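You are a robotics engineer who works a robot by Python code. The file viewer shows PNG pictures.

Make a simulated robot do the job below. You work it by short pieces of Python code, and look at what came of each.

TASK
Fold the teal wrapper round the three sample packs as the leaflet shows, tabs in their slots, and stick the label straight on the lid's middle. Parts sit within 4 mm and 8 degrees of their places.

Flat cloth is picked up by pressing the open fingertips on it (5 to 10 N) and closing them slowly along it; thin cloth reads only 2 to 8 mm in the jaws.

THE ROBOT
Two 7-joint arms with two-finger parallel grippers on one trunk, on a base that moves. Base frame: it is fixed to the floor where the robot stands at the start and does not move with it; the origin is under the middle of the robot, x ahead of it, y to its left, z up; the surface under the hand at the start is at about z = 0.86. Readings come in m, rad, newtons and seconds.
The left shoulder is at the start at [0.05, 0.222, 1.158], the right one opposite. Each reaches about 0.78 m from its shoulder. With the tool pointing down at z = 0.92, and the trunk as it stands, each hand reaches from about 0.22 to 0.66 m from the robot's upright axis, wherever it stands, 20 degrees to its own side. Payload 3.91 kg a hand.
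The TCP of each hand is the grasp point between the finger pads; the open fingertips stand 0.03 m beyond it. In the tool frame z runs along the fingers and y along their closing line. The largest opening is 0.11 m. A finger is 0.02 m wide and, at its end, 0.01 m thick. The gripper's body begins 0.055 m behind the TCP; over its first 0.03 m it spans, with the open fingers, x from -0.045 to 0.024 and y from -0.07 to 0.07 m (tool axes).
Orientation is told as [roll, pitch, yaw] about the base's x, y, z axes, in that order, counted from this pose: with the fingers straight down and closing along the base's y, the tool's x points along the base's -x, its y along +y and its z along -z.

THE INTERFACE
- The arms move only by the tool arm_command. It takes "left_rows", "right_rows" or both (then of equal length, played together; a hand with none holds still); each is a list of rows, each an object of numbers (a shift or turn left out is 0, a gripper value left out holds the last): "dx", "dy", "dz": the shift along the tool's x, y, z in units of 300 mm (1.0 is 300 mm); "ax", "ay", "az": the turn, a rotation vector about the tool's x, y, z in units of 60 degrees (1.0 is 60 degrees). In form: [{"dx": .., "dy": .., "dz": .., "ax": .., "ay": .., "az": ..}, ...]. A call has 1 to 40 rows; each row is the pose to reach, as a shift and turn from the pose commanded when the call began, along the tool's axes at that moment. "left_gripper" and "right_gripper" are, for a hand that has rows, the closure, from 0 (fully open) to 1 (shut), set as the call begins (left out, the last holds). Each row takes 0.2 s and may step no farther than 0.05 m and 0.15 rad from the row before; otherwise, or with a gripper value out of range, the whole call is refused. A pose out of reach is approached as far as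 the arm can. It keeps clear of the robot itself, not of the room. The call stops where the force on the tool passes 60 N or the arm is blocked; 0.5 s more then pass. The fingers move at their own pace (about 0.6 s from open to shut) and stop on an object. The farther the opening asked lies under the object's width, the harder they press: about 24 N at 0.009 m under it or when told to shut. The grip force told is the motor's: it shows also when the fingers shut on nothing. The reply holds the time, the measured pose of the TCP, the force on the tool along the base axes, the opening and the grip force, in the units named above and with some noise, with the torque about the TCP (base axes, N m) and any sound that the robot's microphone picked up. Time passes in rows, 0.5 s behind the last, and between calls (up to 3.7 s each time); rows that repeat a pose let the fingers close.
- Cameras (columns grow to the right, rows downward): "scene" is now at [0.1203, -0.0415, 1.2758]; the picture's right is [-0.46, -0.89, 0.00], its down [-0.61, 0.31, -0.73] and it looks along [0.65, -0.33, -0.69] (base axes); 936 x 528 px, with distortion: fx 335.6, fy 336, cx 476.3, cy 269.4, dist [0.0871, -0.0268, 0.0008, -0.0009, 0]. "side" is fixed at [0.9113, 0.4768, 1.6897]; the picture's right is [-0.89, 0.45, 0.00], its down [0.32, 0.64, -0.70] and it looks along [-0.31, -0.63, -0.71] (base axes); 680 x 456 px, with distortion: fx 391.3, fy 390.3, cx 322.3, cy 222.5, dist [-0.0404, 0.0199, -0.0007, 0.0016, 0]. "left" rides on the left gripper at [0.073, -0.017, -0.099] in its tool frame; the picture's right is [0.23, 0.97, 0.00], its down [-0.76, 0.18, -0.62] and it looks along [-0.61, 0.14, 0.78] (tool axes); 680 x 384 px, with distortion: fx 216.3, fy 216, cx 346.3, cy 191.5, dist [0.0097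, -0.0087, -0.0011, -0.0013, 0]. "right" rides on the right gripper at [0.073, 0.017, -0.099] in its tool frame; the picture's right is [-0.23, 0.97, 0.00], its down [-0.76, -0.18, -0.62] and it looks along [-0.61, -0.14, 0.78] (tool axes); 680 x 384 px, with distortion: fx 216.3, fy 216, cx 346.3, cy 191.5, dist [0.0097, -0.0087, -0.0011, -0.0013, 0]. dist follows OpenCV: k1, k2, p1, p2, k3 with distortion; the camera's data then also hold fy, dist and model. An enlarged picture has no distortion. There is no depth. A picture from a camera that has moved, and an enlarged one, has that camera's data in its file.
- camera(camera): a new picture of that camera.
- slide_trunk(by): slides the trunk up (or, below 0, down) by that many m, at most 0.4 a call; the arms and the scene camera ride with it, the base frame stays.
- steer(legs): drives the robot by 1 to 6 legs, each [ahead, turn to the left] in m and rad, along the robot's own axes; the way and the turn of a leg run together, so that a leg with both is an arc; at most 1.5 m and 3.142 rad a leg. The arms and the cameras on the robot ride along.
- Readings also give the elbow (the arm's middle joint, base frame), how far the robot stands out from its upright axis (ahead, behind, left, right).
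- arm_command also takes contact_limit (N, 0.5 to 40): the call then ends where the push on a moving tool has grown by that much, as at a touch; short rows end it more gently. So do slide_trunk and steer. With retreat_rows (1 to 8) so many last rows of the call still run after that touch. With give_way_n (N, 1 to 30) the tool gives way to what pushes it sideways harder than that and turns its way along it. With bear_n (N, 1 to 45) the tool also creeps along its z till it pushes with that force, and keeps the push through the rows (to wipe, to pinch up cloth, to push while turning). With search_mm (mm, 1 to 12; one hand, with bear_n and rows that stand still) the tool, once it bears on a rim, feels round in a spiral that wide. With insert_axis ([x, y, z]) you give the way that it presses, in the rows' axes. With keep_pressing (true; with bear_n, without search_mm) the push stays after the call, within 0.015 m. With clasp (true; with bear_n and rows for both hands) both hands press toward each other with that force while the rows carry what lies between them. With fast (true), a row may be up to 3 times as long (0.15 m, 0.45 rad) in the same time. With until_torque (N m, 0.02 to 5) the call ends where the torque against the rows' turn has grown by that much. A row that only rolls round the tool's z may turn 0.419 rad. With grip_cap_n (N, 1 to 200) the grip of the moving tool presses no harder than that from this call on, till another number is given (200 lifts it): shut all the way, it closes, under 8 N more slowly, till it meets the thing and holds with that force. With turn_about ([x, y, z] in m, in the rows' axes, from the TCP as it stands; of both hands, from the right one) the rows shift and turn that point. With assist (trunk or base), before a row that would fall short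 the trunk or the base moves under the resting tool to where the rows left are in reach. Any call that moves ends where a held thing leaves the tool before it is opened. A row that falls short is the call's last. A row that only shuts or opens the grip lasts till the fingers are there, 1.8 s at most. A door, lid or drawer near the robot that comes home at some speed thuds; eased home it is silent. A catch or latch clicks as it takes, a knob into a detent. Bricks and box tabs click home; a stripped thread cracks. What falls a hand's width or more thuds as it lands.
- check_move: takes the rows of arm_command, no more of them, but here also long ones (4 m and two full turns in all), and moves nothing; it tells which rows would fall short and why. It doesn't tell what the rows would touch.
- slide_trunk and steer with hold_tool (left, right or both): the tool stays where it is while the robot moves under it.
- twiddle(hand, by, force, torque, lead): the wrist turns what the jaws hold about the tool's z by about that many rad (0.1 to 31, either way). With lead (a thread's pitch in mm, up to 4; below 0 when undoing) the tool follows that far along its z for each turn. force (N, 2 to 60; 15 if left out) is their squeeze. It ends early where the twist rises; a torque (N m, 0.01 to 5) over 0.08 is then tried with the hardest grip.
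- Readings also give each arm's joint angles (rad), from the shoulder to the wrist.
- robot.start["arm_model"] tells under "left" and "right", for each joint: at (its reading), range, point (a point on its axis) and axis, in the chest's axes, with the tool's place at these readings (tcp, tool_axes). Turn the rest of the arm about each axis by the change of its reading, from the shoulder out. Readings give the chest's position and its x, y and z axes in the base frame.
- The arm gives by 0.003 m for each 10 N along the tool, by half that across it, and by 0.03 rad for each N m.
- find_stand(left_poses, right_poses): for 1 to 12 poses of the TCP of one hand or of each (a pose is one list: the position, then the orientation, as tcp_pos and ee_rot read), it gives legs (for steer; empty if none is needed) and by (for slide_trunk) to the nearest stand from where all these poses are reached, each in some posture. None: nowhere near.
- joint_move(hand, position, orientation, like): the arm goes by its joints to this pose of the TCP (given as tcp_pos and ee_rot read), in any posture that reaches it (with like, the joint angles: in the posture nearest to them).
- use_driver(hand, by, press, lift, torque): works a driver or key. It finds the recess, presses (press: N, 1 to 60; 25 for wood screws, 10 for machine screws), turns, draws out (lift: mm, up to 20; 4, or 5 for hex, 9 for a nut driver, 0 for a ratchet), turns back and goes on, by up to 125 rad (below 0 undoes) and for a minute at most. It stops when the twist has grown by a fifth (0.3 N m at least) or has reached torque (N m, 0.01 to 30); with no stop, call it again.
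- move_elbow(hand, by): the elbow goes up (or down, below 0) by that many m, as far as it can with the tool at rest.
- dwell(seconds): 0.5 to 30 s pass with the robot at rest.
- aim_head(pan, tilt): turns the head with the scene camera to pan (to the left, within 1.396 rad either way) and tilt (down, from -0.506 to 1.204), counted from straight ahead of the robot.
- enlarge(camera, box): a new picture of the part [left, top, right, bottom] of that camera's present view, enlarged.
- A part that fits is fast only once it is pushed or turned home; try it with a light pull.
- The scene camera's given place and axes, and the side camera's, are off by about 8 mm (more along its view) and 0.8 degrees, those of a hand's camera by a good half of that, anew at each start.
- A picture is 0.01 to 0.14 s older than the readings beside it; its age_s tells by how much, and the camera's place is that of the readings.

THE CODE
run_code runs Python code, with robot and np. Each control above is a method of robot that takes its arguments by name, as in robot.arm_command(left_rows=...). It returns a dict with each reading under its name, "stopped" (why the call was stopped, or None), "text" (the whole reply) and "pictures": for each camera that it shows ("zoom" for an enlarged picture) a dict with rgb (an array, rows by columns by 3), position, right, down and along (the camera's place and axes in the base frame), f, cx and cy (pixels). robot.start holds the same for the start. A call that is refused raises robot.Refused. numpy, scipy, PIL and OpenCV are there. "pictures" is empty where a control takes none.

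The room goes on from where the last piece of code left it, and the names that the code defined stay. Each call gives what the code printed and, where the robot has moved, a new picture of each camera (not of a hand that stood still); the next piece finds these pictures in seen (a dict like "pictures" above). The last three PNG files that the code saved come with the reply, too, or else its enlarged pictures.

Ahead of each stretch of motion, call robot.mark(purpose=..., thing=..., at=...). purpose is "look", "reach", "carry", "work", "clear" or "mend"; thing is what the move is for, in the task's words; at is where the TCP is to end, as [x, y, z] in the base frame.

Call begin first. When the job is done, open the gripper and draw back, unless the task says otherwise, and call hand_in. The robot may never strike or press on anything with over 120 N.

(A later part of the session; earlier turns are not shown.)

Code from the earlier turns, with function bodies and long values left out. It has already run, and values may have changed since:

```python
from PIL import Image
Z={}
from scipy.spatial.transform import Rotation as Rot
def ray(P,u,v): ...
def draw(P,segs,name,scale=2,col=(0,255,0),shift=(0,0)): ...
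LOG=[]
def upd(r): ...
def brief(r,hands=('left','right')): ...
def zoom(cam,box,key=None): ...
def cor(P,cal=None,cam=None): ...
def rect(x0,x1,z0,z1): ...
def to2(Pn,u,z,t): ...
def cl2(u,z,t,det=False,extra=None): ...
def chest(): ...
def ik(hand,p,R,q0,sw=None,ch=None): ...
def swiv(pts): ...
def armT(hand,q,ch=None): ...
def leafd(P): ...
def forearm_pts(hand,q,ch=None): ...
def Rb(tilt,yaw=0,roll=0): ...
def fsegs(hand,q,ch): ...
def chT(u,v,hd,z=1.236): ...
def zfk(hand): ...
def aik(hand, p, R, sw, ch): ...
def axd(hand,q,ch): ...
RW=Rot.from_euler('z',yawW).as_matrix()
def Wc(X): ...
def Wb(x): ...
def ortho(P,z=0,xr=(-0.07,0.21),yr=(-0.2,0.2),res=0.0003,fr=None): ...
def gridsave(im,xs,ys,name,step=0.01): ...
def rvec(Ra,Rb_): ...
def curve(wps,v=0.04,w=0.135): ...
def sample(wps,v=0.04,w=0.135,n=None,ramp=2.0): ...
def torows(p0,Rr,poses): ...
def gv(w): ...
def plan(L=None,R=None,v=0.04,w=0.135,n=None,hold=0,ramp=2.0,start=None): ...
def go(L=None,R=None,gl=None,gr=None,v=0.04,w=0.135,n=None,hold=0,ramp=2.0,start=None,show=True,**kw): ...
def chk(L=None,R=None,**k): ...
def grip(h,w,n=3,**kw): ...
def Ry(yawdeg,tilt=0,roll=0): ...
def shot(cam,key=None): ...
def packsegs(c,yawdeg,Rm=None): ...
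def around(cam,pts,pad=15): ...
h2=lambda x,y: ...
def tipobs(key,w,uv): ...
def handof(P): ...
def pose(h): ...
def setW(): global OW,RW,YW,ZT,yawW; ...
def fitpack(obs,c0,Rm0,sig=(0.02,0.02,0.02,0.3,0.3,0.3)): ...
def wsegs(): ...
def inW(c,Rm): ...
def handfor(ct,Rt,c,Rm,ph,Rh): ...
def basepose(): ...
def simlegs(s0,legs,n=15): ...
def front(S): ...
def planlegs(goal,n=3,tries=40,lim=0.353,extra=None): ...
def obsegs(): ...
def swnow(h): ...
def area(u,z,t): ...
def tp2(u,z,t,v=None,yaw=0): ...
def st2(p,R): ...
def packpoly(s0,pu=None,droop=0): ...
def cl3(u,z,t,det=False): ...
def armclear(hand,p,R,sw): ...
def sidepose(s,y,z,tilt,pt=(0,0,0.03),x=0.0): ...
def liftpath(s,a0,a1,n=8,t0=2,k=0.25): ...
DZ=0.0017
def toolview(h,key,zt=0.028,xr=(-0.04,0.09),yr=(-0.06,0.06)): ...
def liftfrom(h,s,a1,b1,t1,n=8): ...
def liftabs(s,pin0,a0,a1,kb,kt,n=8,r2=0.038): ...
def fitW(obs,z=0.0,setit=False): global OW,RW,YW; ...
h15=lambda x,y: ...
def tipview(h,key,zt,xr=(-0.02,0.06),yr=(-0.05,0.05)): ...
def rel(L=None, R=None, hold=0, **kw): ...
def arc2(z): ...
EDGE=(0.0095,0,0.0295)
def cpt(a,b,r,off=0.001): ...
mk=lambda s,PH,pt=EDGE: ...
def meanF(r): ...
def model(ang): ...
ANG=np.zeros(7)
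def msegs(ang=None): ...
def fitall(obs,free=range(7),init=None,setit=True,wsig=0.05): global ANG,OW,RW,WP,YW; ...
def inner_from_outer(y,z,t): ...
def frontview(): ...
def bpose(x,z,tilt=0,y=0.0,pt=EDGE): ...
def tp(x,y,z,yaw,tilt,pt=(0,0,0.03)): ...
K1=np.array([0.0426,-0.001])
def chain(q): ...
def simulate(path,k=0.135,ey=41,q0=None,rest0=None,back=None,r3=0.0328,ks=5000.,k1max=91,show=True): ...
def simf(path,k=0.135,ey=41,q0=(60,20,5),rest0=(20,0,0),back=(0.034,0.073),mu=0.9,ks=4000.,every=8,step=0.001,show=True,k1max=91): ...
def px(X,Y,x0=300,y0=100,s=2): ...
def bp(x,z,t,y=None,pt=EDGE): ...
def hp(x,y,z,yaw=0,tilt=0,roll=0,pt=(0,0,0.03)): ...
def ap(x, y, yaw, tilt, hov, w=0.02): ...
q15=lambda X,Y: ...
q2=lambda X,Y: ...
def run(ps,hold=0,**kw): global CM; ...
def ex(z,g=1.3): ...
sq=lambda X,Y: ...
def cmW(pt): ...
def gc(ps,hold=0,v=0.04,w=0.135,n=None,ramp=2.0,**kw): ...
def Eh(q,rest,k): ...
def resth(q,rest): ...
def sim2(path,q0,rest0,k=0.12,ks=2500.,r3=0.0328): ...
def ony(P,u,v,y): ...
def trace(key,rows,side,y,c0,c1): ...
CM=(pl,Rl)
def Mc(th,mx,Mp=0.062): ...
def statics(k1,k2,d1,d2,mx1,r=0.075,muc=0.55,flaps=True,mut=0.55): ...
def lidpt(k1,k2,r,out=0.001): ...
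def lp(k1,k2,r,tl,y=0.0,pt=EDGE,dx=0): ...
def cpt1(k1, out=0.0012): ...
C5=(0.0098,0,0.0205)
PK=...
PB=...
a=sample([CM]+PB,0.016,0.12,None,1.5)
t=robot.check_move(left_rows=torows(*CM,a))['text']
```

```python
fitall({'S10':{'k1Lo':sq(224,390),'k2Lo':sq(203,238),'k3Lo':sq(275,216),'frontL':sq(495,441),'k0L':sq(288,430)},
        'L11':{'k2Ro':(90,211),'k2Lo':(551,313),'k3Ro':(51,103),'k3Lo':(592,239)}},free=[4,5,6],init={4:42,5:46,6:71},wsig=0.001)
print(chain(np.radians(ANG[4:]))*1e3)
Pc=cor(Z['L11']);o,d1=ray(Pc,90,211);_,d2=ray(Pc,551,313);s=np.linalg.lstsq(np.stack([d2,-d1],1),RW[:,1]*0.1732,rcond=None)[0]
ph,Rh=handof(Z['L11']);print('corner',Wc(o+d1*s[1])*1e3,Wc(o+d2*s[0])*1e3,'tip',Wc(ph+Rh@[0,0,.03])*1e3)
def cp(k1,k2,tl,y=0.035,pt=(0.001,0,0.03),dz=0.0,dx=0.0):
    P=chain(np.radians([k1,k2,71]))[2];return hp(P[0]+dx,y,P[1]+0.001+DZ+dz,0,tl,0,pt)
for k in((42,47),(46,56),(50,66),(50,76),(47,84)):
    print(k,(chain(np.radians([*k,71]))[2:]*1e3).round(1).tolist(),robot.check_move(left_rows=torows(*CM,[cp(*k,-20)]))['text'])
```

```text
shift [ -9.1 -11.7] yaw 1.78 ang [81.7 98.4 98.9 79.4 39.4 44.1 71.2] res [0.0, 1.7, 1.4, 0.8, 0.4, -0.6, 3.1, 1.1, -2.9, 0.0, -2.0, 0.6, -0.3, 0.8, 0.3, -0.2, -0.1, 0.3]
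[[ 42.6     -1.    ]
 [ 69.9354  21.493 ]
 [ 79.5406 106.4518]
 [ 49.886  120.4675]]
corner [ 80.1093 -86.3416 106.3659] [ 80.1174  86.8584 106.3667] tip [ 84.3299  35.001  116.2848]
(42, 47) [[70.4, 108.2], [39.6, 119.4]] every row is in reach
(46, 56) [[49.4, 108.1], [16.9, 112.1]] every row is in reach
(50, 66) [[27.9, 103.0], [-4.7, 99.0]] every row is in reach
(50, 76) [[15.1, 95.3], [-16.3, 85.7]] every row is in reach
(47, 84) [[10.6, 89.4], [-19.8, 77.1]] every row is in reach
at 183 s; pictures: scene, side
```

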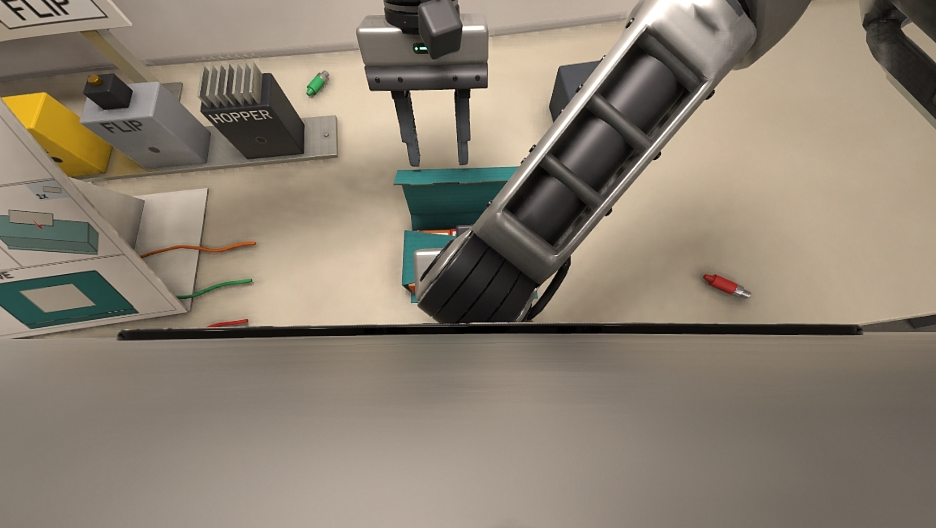

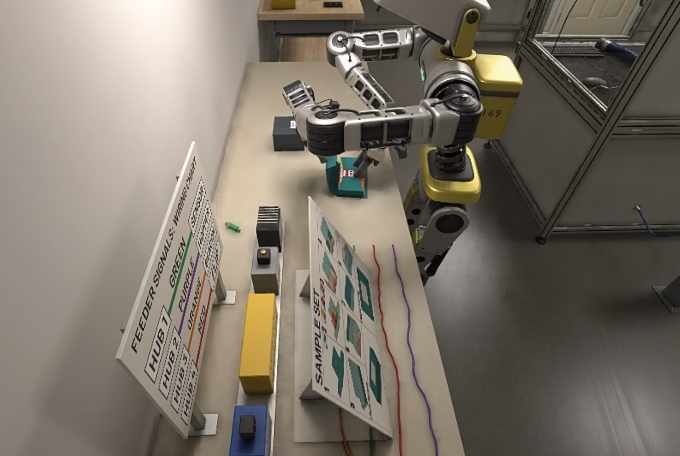

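```python
C6=(0.0015,0,0.03)
def cq(k1,k2,tl,y=0.035,dz=0.0,dx=0.0,pt=C6):
    P=chain(np.radians([k1,k2,71]))[2];return hp(P[0]+dx,y,P[1]+dz,0,tl,0,pt)
PB=[hp(0.0815,0.035,0.1105,0,-24,0,C6),hp(0.079,0.035,0.1045,0,-24,0,C6),cq(38,53,-23),cq(44,61,-20,dz=0.0005),cq(50,69,-17,dz=0.001),cq(51,76,-15,dz=0.0012),cq(49,82,-14,dz=0.0015)]
a=sample([CM]+PB,0.009,0.12,None,2.0);t=robot.check_move(left_rows=torows(*CM,a))['text'];print(len(a),t)
if t.startswith('every'):
    robot.mark(purpose='work',thing='lid of the wrapper',at=[float(x) for x in PB[-1][0]])
    r=run(a,hold=2)
    P=zoom('side',[310,140,390,200],'S10');Image.fromarray(P['rgb']).save('d1.png')
    P=zoom('left',[120,0,480,204],'L11');Image.fromarray(P['rgb']).save('d0.png')
```

```text
12 every row is in reach
t 185.9 stopped: None
left T [ 0.521  -0.165   0.9826] rot [0.0, 0.247, -0.544] F [-1.1, 0.1, 0.4] M [-0.02, 0.02, 0.02] w 0.0449 gf 0.1 elb [0.5941 0.1088 1.2335]
  > left joints allow a turn about the tool's z of: [1.396, -5.061]
  > stops so far: 1
{'left': array([-0.21, -0.82,  1.18]), 'right': array([-2.34,  0.21,  8.28])}
L,R finger [array([ 1.5, 60.8, 95.2]), array([ 1.8,  9.8, 95.1])] cmd-meas [ 0.1 -0.4 -0.9]
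at 186 s; pictures: scene, left, side, d1.png, d0.png
```

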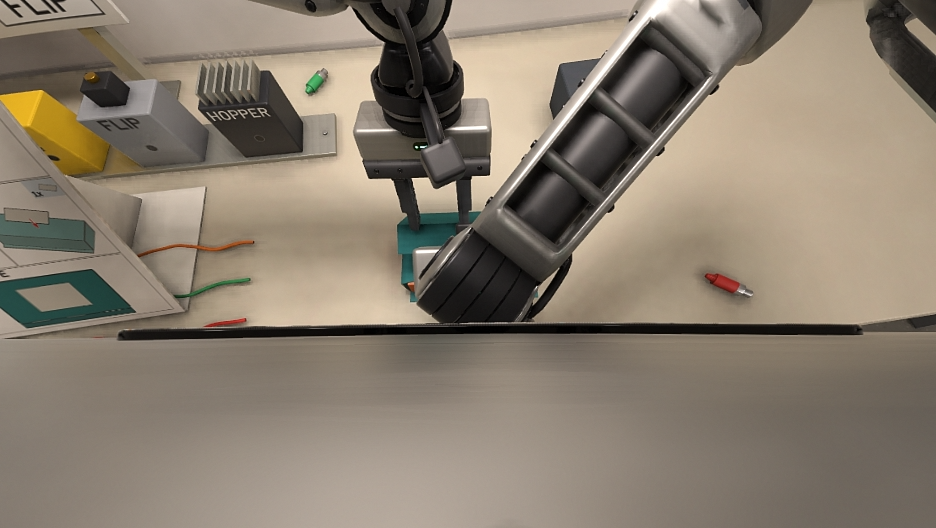

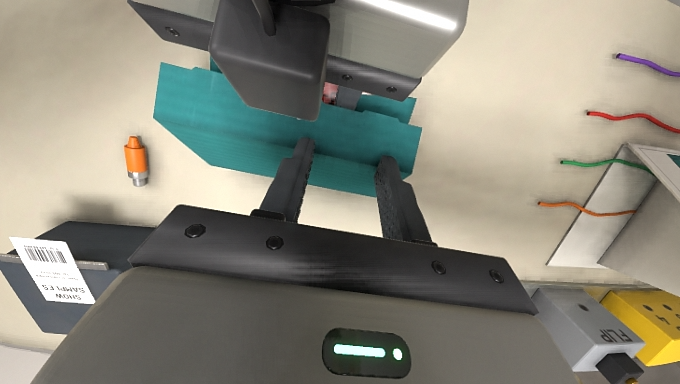

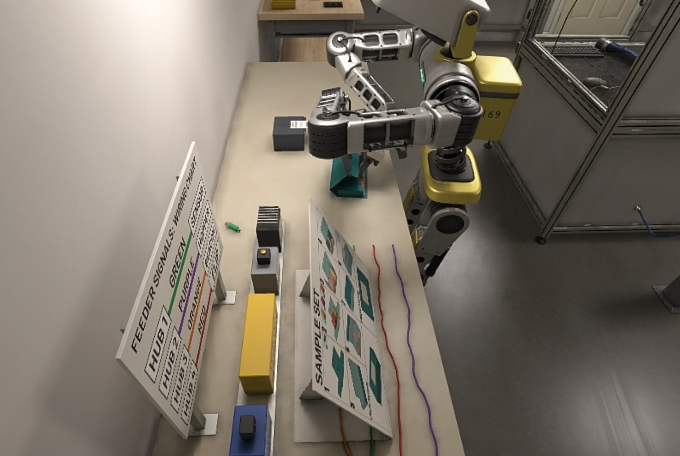

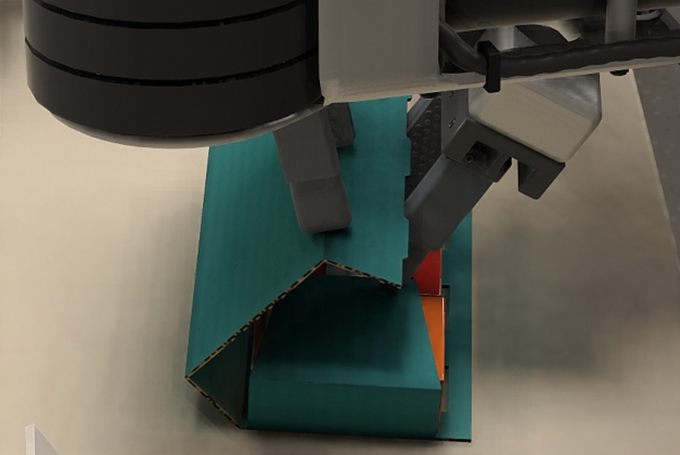

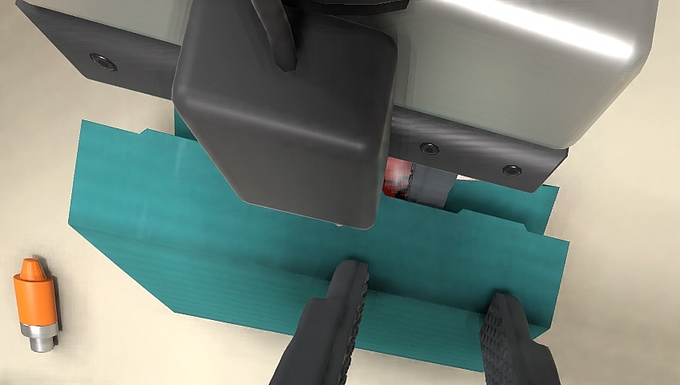

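```python
pr,Rr_=pose('right');eA=Wc(pr+Rr_@np.array(EDGE));print(eA*1e3)
CA=hp(eA[0],eA[1],eA[2]-0.0035,0,28,0,EDGE)
A1=[hp(eA[0],eA[1],eA[2]+0.0008,0,28,0,EDGE),hp(eA[0],eA[1]-0.0035,eA[2]+0.0012,0,28,0,EDGE),hp(eA[0],eA[1]-0.007,eA[2]+0.0014,0,28,0,EDGE)]
A2=[hp(-0.026,eA[1]-0.0075,0.043,0,26,0,EDGE),hp(-0.044,-0.012,0.047,0,21,0,EDGE),hp(-0.068,-0.027,0.036,0,16,0,EDGE),hp(-0.081,-0.040,0.016,0,14,0,EDGE)]
aA=A1+sample([A1[-1]]+A2,0.012,0.1,None,1.5)
REAR=(-0.0095,0,0.0297)
def lidpose(k1,k2,lean,y=0.035,dz=0.0,dx=0.0):
    if 180-k1-k2>lean: return cq(k1,k2,-lean,y,dz=0.0015+dz,dx=dx,pt=(0.001,0,0.03))
    x,z=lidpt(k1,k2,0.0750);return hp(x+dx,y,z-0.0008+dz,0,-lean,0,REAR)
CP=[lidpose(*k) for k in((41,91,16),(45,94,20),(55,95,26),(66,94,31),(78,92,35),(88,88.5,35))]
AP=hp(-0.062,-0.040,0.006,0,14,0,EDGE)
print(robot.check_move(right_rows=torows(*CA,aA+[aA[-1]]*6+[AP]),left_rows=torows(*CM,[CM]*len(aA)+CP+[CP[-1]]))['text'],len(aA))
print([armclear('left',*p,swnow('left'))[3] for p in CP])
```

```text
[-18.4545  -0.3865  34.288 ]
right hand would fall short: row 6, 7, 8, 9, 10, 11, 12, 13, 14, 15, 16, 17, 18, 19 (row 6: the arm would meet the robot's body; short by 0.004 m and 0.017 rad; the last pose is in reach with the trunk moved by -0.1 m; with assist the robot looks for a place from which the rows are in reach) 12
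[np.float64(0.127), np.float64(0.123), np.float64(0.116), np.float64(0.111), np.float64(0.106), np.float64(0.104)]
at 186 s; pictures: scene, side
```

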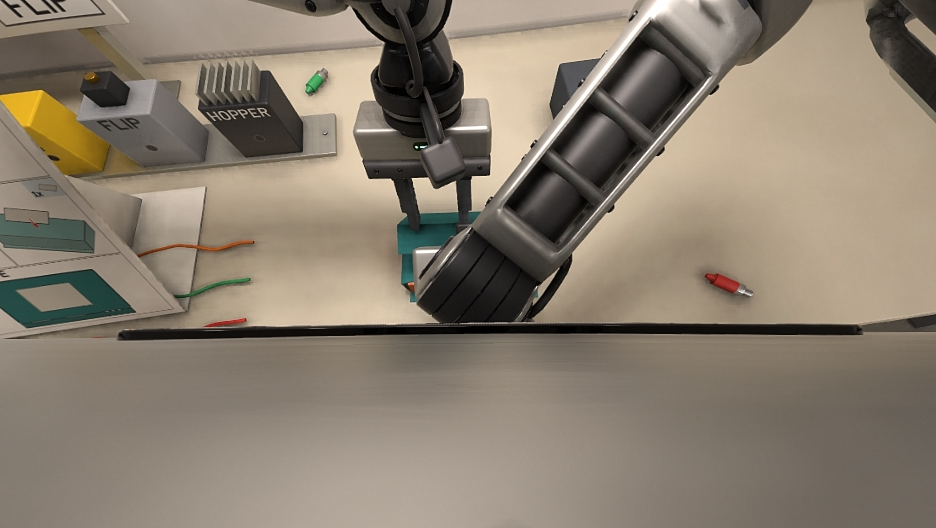

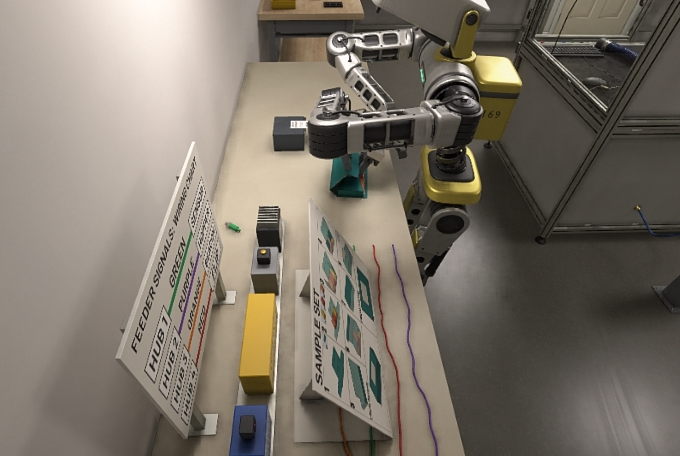

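```python
def wr(p): return (Wc(p[0]-0.19*p[1][:,2])*1e3).round()
for var in([(-0.025,-0.008,0.040,24.5),(-0.042,-0.012,0.041,18),(-0.064,-0.024,0.030,13),(-0.079,-0.038,0.012,11)],
           [(-0.025,-0.008,0.039,23),(-0.042,-0.012,0.040,15),(-0.064,-0.024,0.030,9),(-0.079,-0.038,0.012,8)],
           [(-0.025,-0.008,0.039,25),(-0.042,-0.010,0.039,19),(-0.064,-0.016,0.027,15),(-0.079,-0.025,0.010,13)]):
    A2=[hp(x,y,z,0,t,0,EDGE) for x,y,z,t in var];aA=A1+sample([A1[-1]]+A2,0.012,0.1,None,1.5);AP=hp(-0.062,var[-1][1],0.006,0,var[-1][3],0,EDGE)
    print([wr(p).tolist() for p in A2]);print(robot.check_move(right_rows=torows(*CA,aA+[aA[-1]]*6+[AP]),left_rows=torows(*CM,[CM]*len(aA)+CP+[CP[-1]]))['text'],len(aA))
```

```text
[[-107.0, -8.0, 244.0], [-101.0, -12.0, 253.0], [-104.0, -24.0, 246.0], [-112.0, -38.0, 229.0]]
right hand would fall short: row 7, 8, 9, 10, 11, 12, 13, 14, 15, 16, 17, 18 (row 7: the arm would meet the robot's body; short by 0.007 m and 0.017 rad; another posture of the arm reaches the last pose; with assist the robot looks for a place from which the rows are in reach) 11
[[-102.0, -8.0, 245.0], [-90.0, -12.0, 254.0], [-89.0, -24.0, 248.0], [-100.0, -38.0, 231.0]]
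right hand would fall short: row 10, 11, 12, 13, 14, 15, 16, 17, 18 (row 10: the arm would meet the robot's body; short by 0.009 m and 0.0 rad; another posture of the arm reaches the last pose; with assist the robot looks for a place from which the rows are in reach) 12
[[-109.0, -8.0, 242.0], [-104.0, -10.0, 250.0], [-112.0, -16.0, 241.0], [-119.0, -25.0, 226.0]]
right hand would fall short: row 7, 8, 9, 10, 11, 12, 13, 14, 15, 16, 17, 18 (row 7: the arm would meet the robot's body; short by 0.01 m and 0.035 rad; the last pose is in reach with the trunk moved by -0.1 m; with assist the robot looks for a place from which the rows are in reach) 11
at 186 s; pictures: scene, side
```

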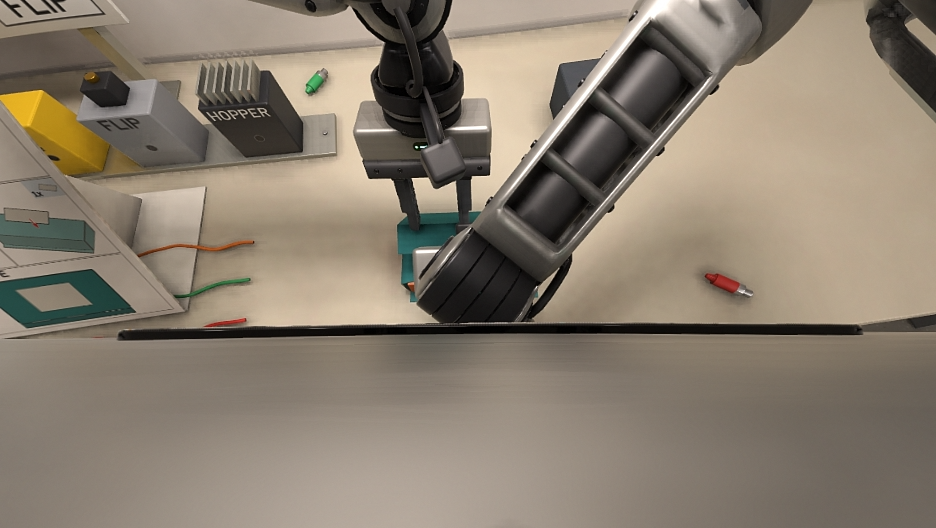

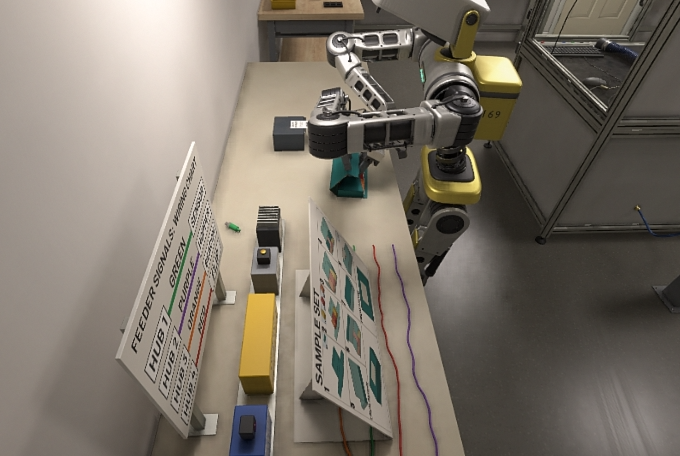

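```python
robot.mark(purpose='work',thing='side flaps of the wrapper',at=[float(x) for x in A1[-1][0]])
r=upd(robot.arm_command(right_rows=torows(*CA,[A1[0]]+A1+[A1[-1]])));brief(r,['right']);CA=A1[-1]
p0={h:pose(h) for h in('left','right')}
r=upd(robot.steer(legs=[[-0.08,0.0]],hold_tool='both'));brief(r)
for h in p0:
    p,R=pose(h);print(h,'moved',(RW.T@(p-p0[h][0])*1e3).round(1),np.degrees(Rot.from_matrix(R@p0[h][1].T).as_rotvec()@RW).round(1),swnow(h))
P=zoom('side',[310,140,390,200],'S10');Image.fromarray(P['rgb']).save('d1.png')
P=zoom('right',[170,10,520,208],'R10');Image.fromarray(P['rgb']).resize((1360,770),Image.BICUBIC).save('d0.png')
```

```text
t 187.1 stopped: None
right T [ 0.473  -0.2049  0.9264] rot [-0.005, -0.485, -0.539] F [0.2, 1.3, 1.2] M [0.0, -0.02, -0.05] w 0.0455 gf 0.1 elb [ 0.5345 -0.4111  1.2127]
  > right joints allow a turn about the tool's z of: [4.363, -2.094]
  > stops so far: 1
t 189.6 stopped: None
left T [ 0.5208 -0.1643  0.9832] rot [0.0, 0.248, -0.545] F [0.4, 0.2, 0.6] M [-0.02, 0.06, 0.0] w 0.0452 gf 0.1 elb [0.5121 0.1073 1.2345]
right T [ 0.471  -0.2063  0.927 ] rot [-0.005, -0.485, -0.539] F [-0.2, 1.3, 0.6] M [0.01, 0.03, -0.04] w 0.0455 gf 0.0 elb [ 0.4498 -0.4361  1.2369]
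  > stops so far: 1
left moved [-3.9  0.2 -0.7] [0.1 0.1 0. ] 80.30838403617403
right moved [-3.3  0.7 -1. ] [-0.  -0.1 -0. ] -69.89661221568875
at 190 s; pictures: scene, right, side, d1.png, d0.png
```

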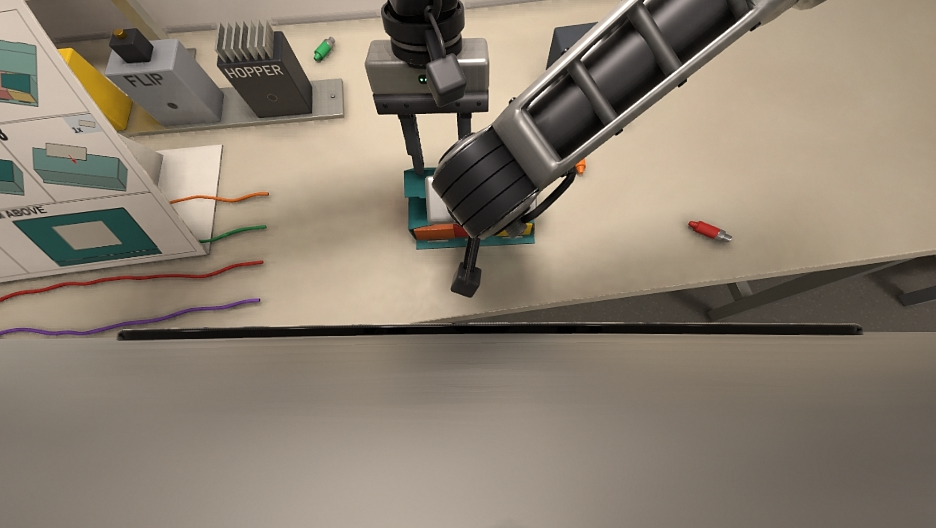

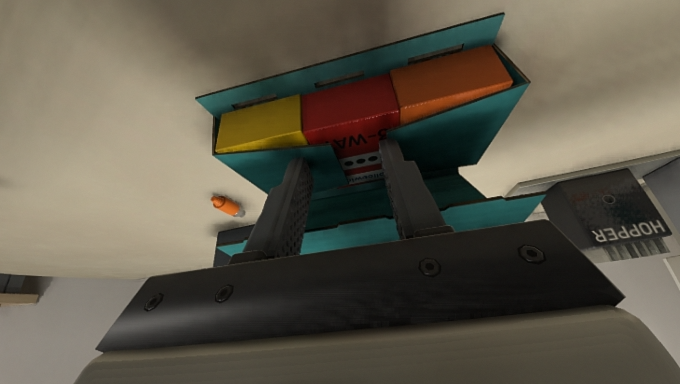

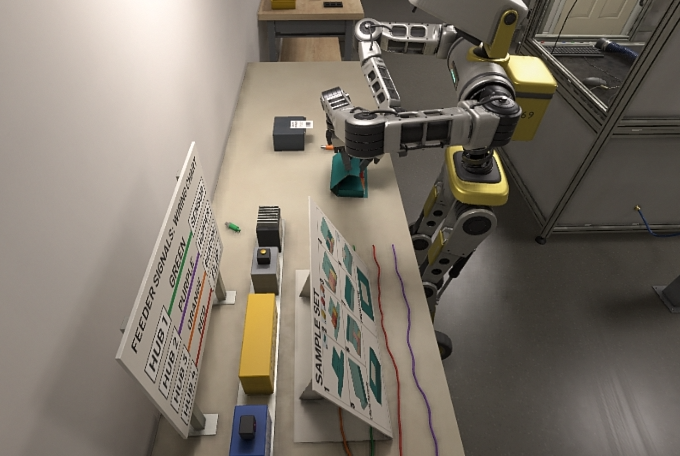

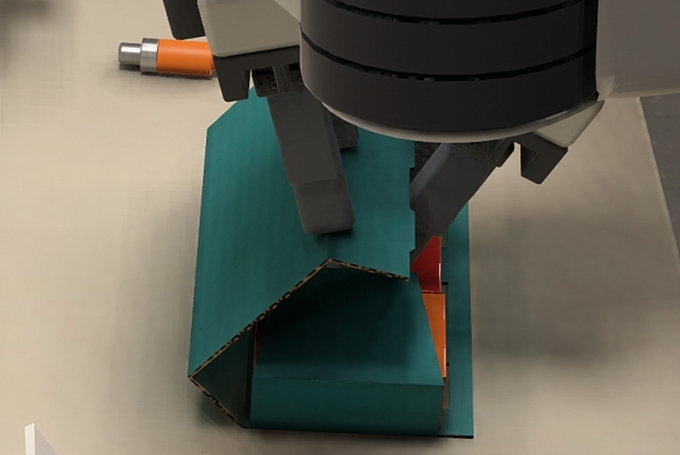

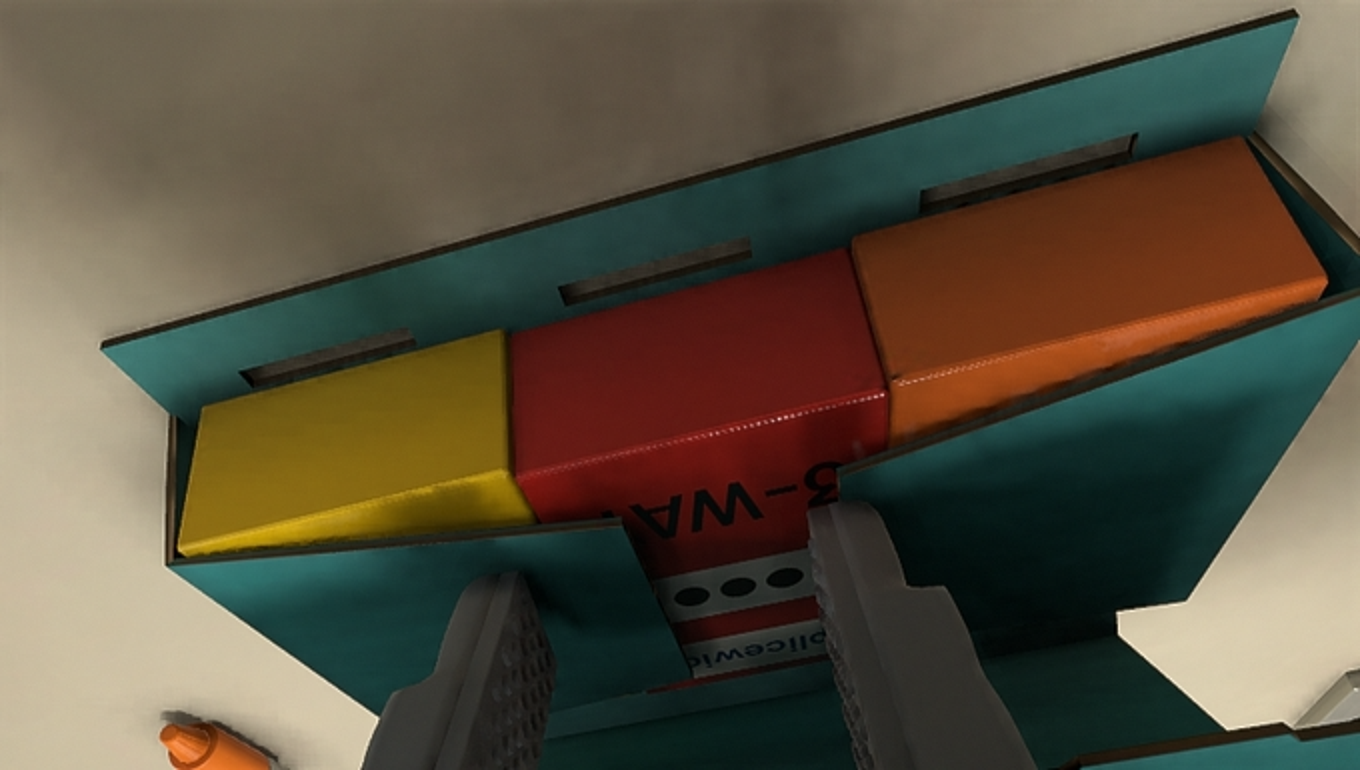

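```python
P=zoom('scene',[390,150,560,265],'D8');Image.fromarray(P['rgb']).resize((int(P['rgb'].shape[1]*1.5),int(P['rgb'].shape[0]*1.5)),Image.BICUBIC).save('d0.png')
draw(cor(Z['D8']),msegs(),'d1.png',1.5)
```

```text
at 190 s; pictures: d0.png, d1.png
```

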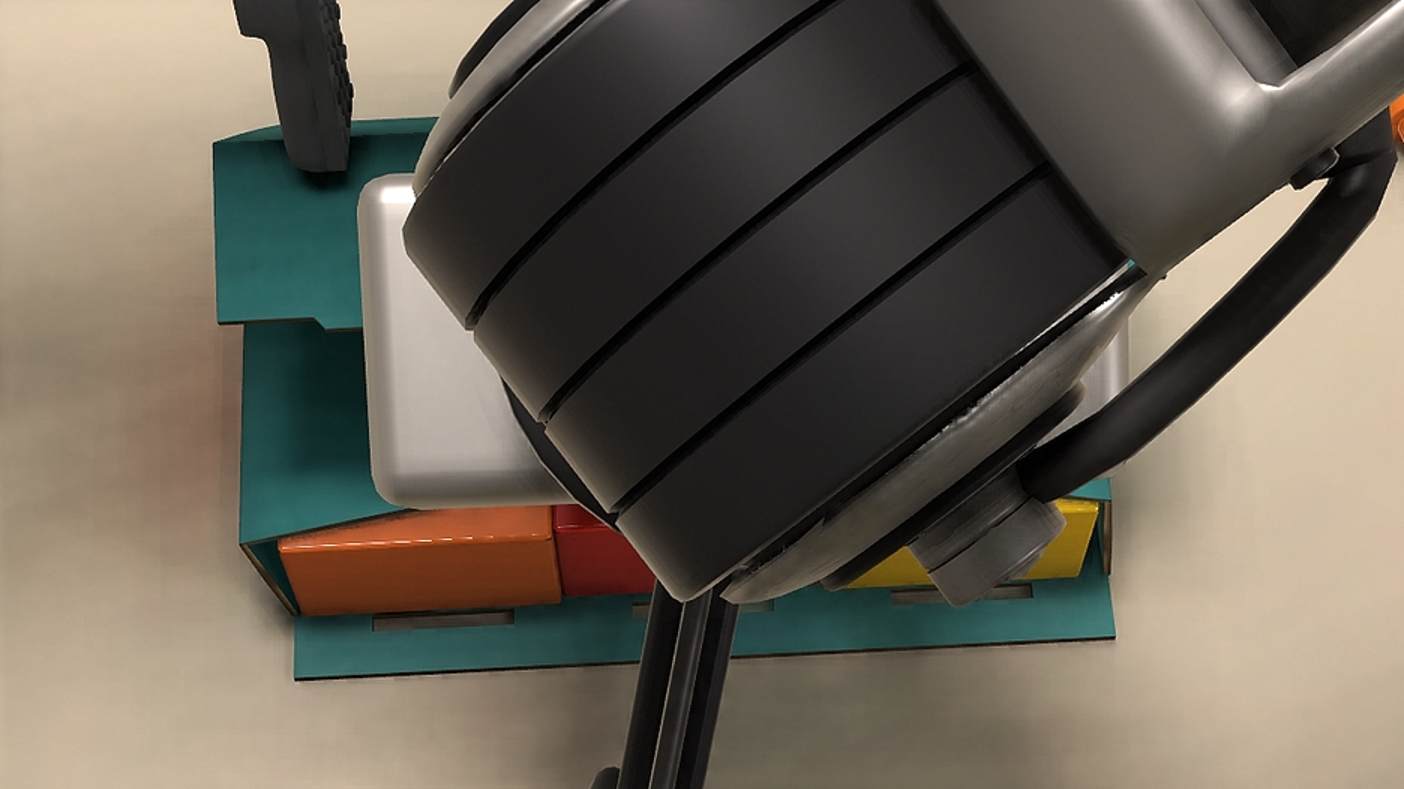

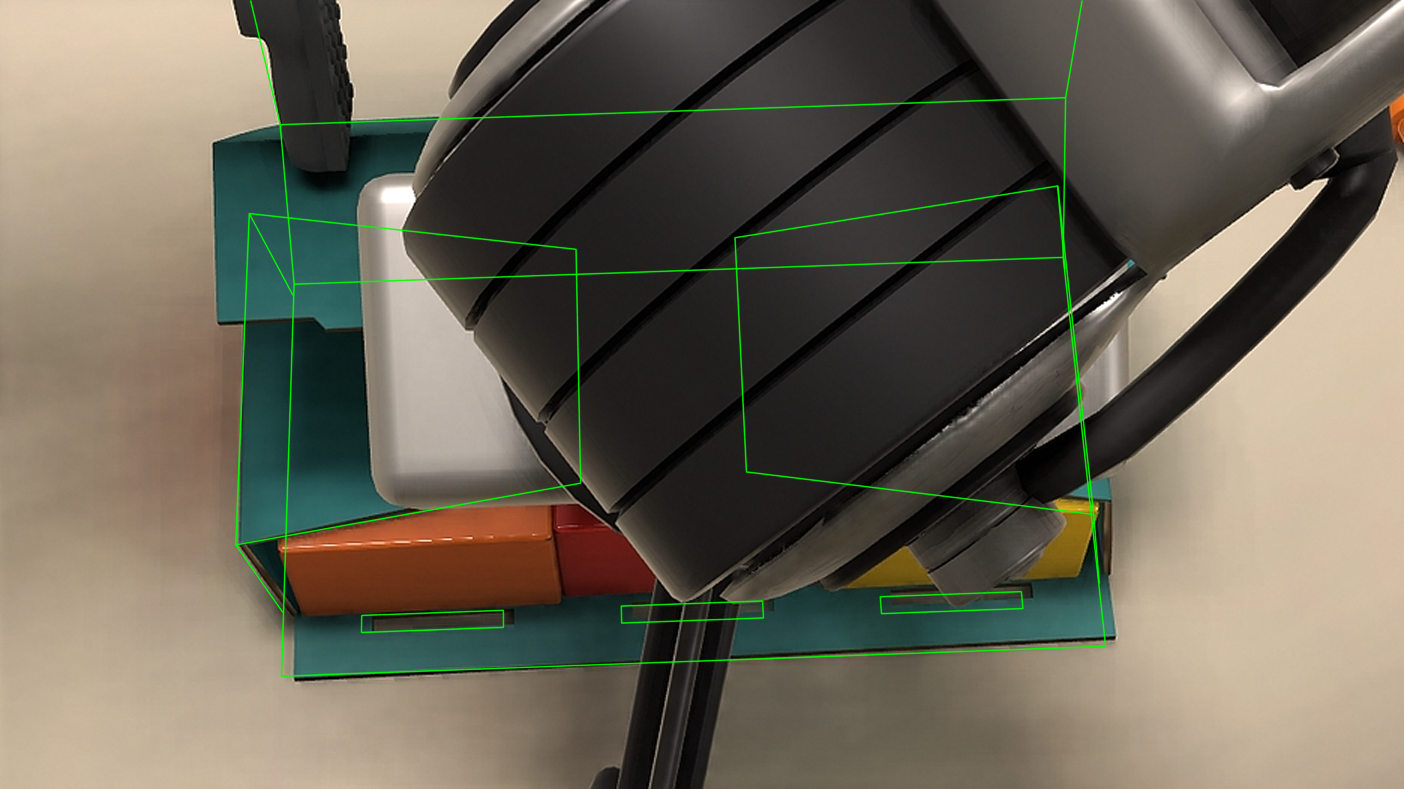

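```python
fitall({'D8':{'frontL':q15(294,677),'frontR':q15(1115,635),'cLfo':q15(239,542),'cRfo':q15(1111,500),'k2Lo':q15(213,143),'k3Lo':q15(217,320)},
        'S10':{'k1Lo':sq(188,376),'k2Lo':sq(330,258),'k3Lo':sq(410,276),'k1Ro':sq(208,129)}},free=[0,2,4,5,6],init={4:48,5:84,6:65})
def avgpose(h,n=4):
    L_=[pose(h) for _ in range(n)];return np.mean([p for p,_ in L_],0),Rot.from_matrix([R for _,R in L_]).mean().as_matrix()
CM=avgpose('left');CA=avgpose('right');eA=Wc(CA[0]+CA[1]@np.array(EDGE));print('A',eA*1e3,'B',cmW(C6)*1e3,'corner',chain(np.radians(ANG[4:]))[2]*1e3)
A2=[hp(x,y,z,0,t,0,EDGE) for x,y,z,t in((-0.030,eA[1]+0.001,0.044,28),(-0.050,-0.010,0.048,28),(-0.070,-0.026,0.034,26),(-0.080,-0.040,0.014,24))]
aA=sample([CA]+A2,0.012,0.1,None,1.5);AP=hp(-0.061,-0.040,0.005,0,24,0,EDGE)
yb=0.035
CP=[lidpose(*k,y=yb) for k in((41,91,16),(45,94,19),(55,95,22),(66,94,24),(78,92,25),(88,88.5,25))]
print(robot.check_move(right_rows=torows(*CA,aA+[aA[-1]]*6+[AP]),left_rows=torows(*CM,[CM]*len(aA)+CP+[CP[-1]]))['text'],len(aA))
```

```text
shift [ -8.  -13.6] yaw 2.6 ang [81.7 98.4 99.3 79.4 49.1 81.3 63.8] res [-0.0, -0.5, 1.2, 0.4, 0.0, 0.3, 0.0, 0.1, -0.7, 0.3, -0.3, -0.7, -0.8, 0.7, 0.5, -0.7, 0.4, 0.7, -0.2, -0.6]
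A [-22.7735  -7.2432  34.3977] B [ 8.2932 37.9385 93.2363] corner [10.3395 90.8725]
every row is in reach 9
at 190 s; pictures: scene, side
```

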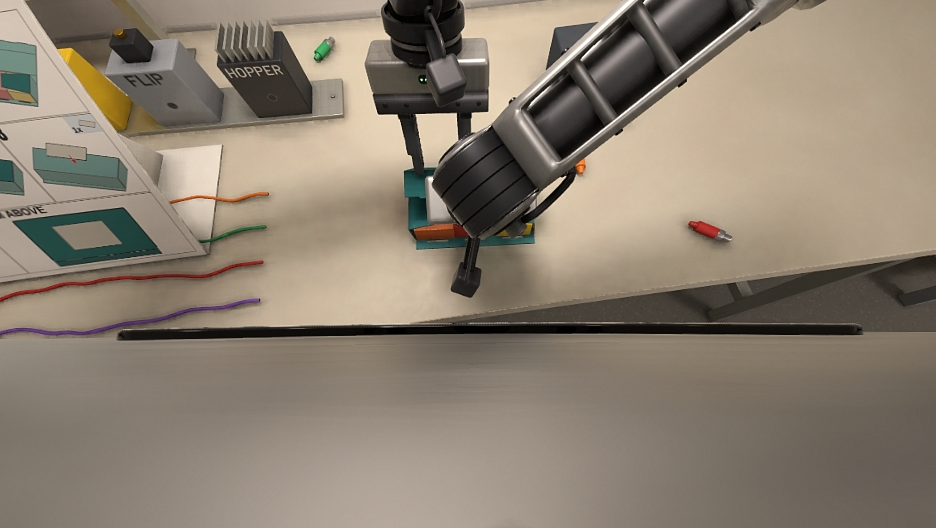

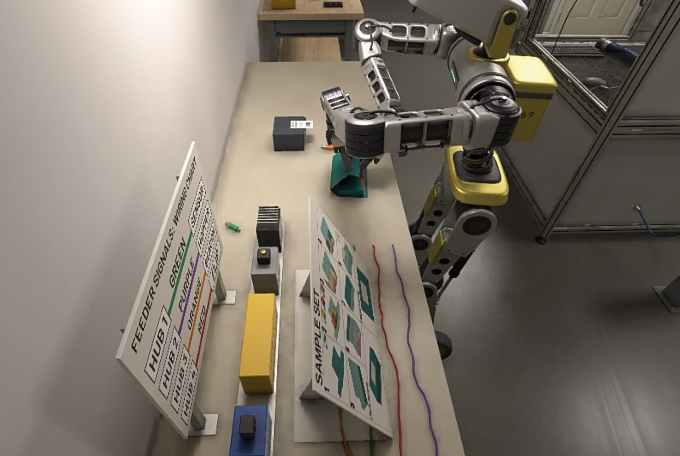

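```python
def runA(ps,hold=0,**kw):
    global CA
    r=upd(robot.arm_command(right_rows=torows(*CA,ps+[ps[-1]]*hold),**kw));LOG.append({k:x for k,x in r.items() if k!='pictures'});brief(r,['right']);meanF(r)
    if r['stopped'] is None and 'out of reach' not in r['text']: CA=ps[-1]
    pr,Rr_=pose('right');print('A edge',(Wc(pr+Rr_@np.array(EDGE))*1e3).round(1),'cmd-meas',(RW.T@(CA[0]-pr)*1e3).round(1));return r
robot.mark(purpose='clear',thing='side flaps of the wrapper',at=[float(x) for x in A2[-1][0]])
r=runA(aA)
P=zoom('side',[310,140,390,200],'S10');Image.fromarray(P['rgb']).save('d1.png')
P=zoom('right',[200,60,580,275],'R10');Image.fromarray(P['rgb']).resize((1360,770),Image.BICUBIC).save('d0.png')
```

```text
t 191.7 stopped: None
right T [ 0.4114 -0.233   0.9068] rot [0.0, -0.422, -0.529] F [0.1, -0.5, 0.0] M [-0.06, -0.01, -0.02] w 0.0457 gf 0.1 elb [ 0.4486 -0.4507  1.2204]
  > right joints allow a turn about the tool's z of: [4.538, -2.269]
  > stops so far: 1
{}
A edge [-80.5 -39.5  16.2] cmd-meas [ 0.5 -0.5 -2.2]
at 192 s; pictures: scene, right, side, d1.png, d0.png
```

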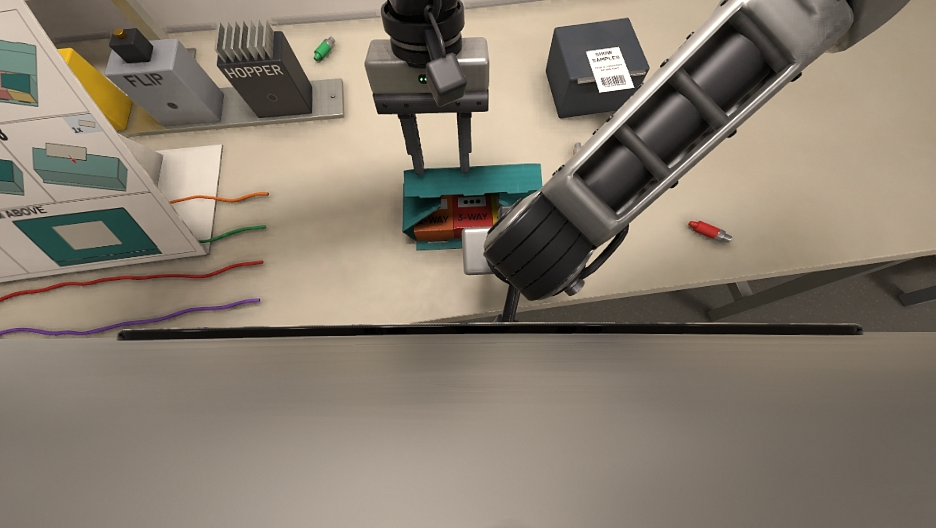

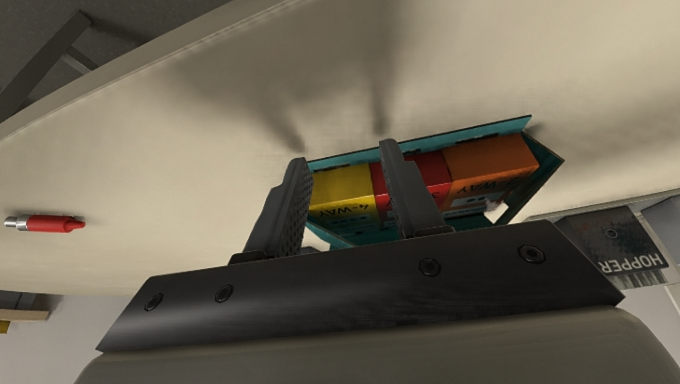

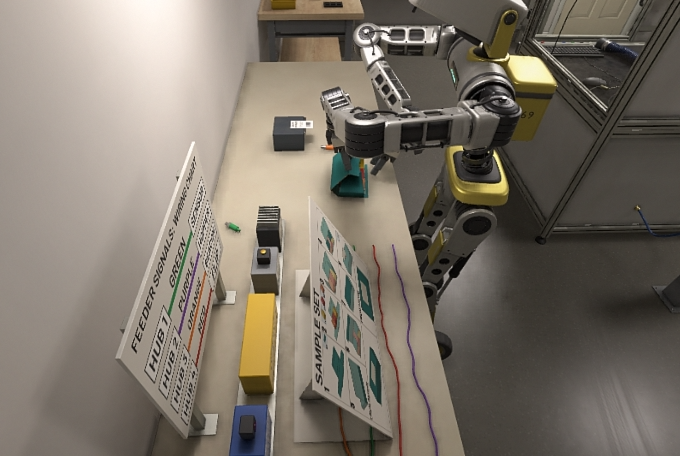

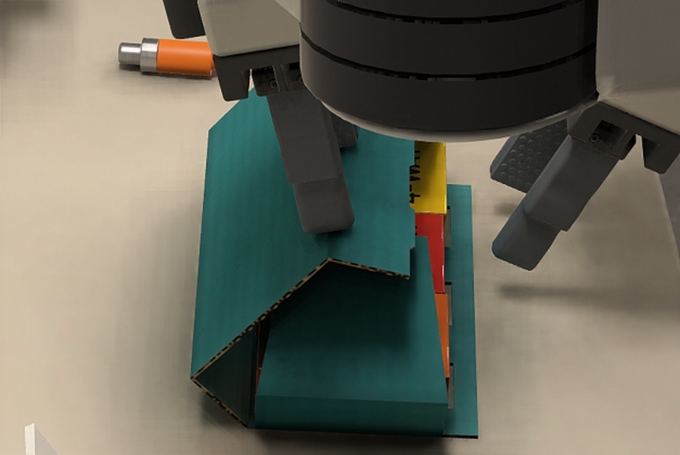

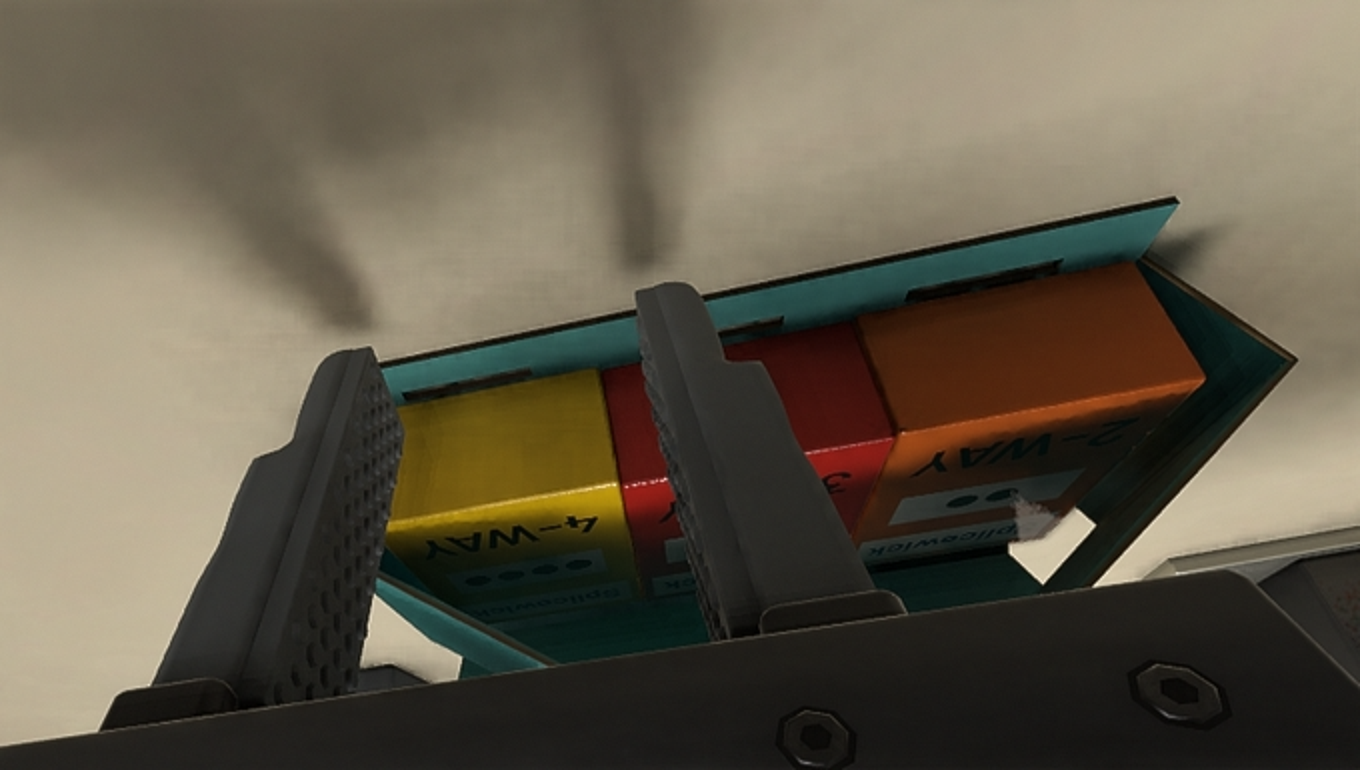

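```python
P=zoom('scene',[390,150,560,265],'D8');Image.fromarray(P['rgb']).resize((int(P['rgb'].shape[1]*1.5),int(P['rgb'].shape[0]*1.5)),Image.BICUBIC).save('d0.png')
P=zoom('left',[120,0,480,204],'L11');Image.fromarray(P['rgb']).save('d1.png')
```

```text
at 192 s; pictures: d0.png, d1.png
```

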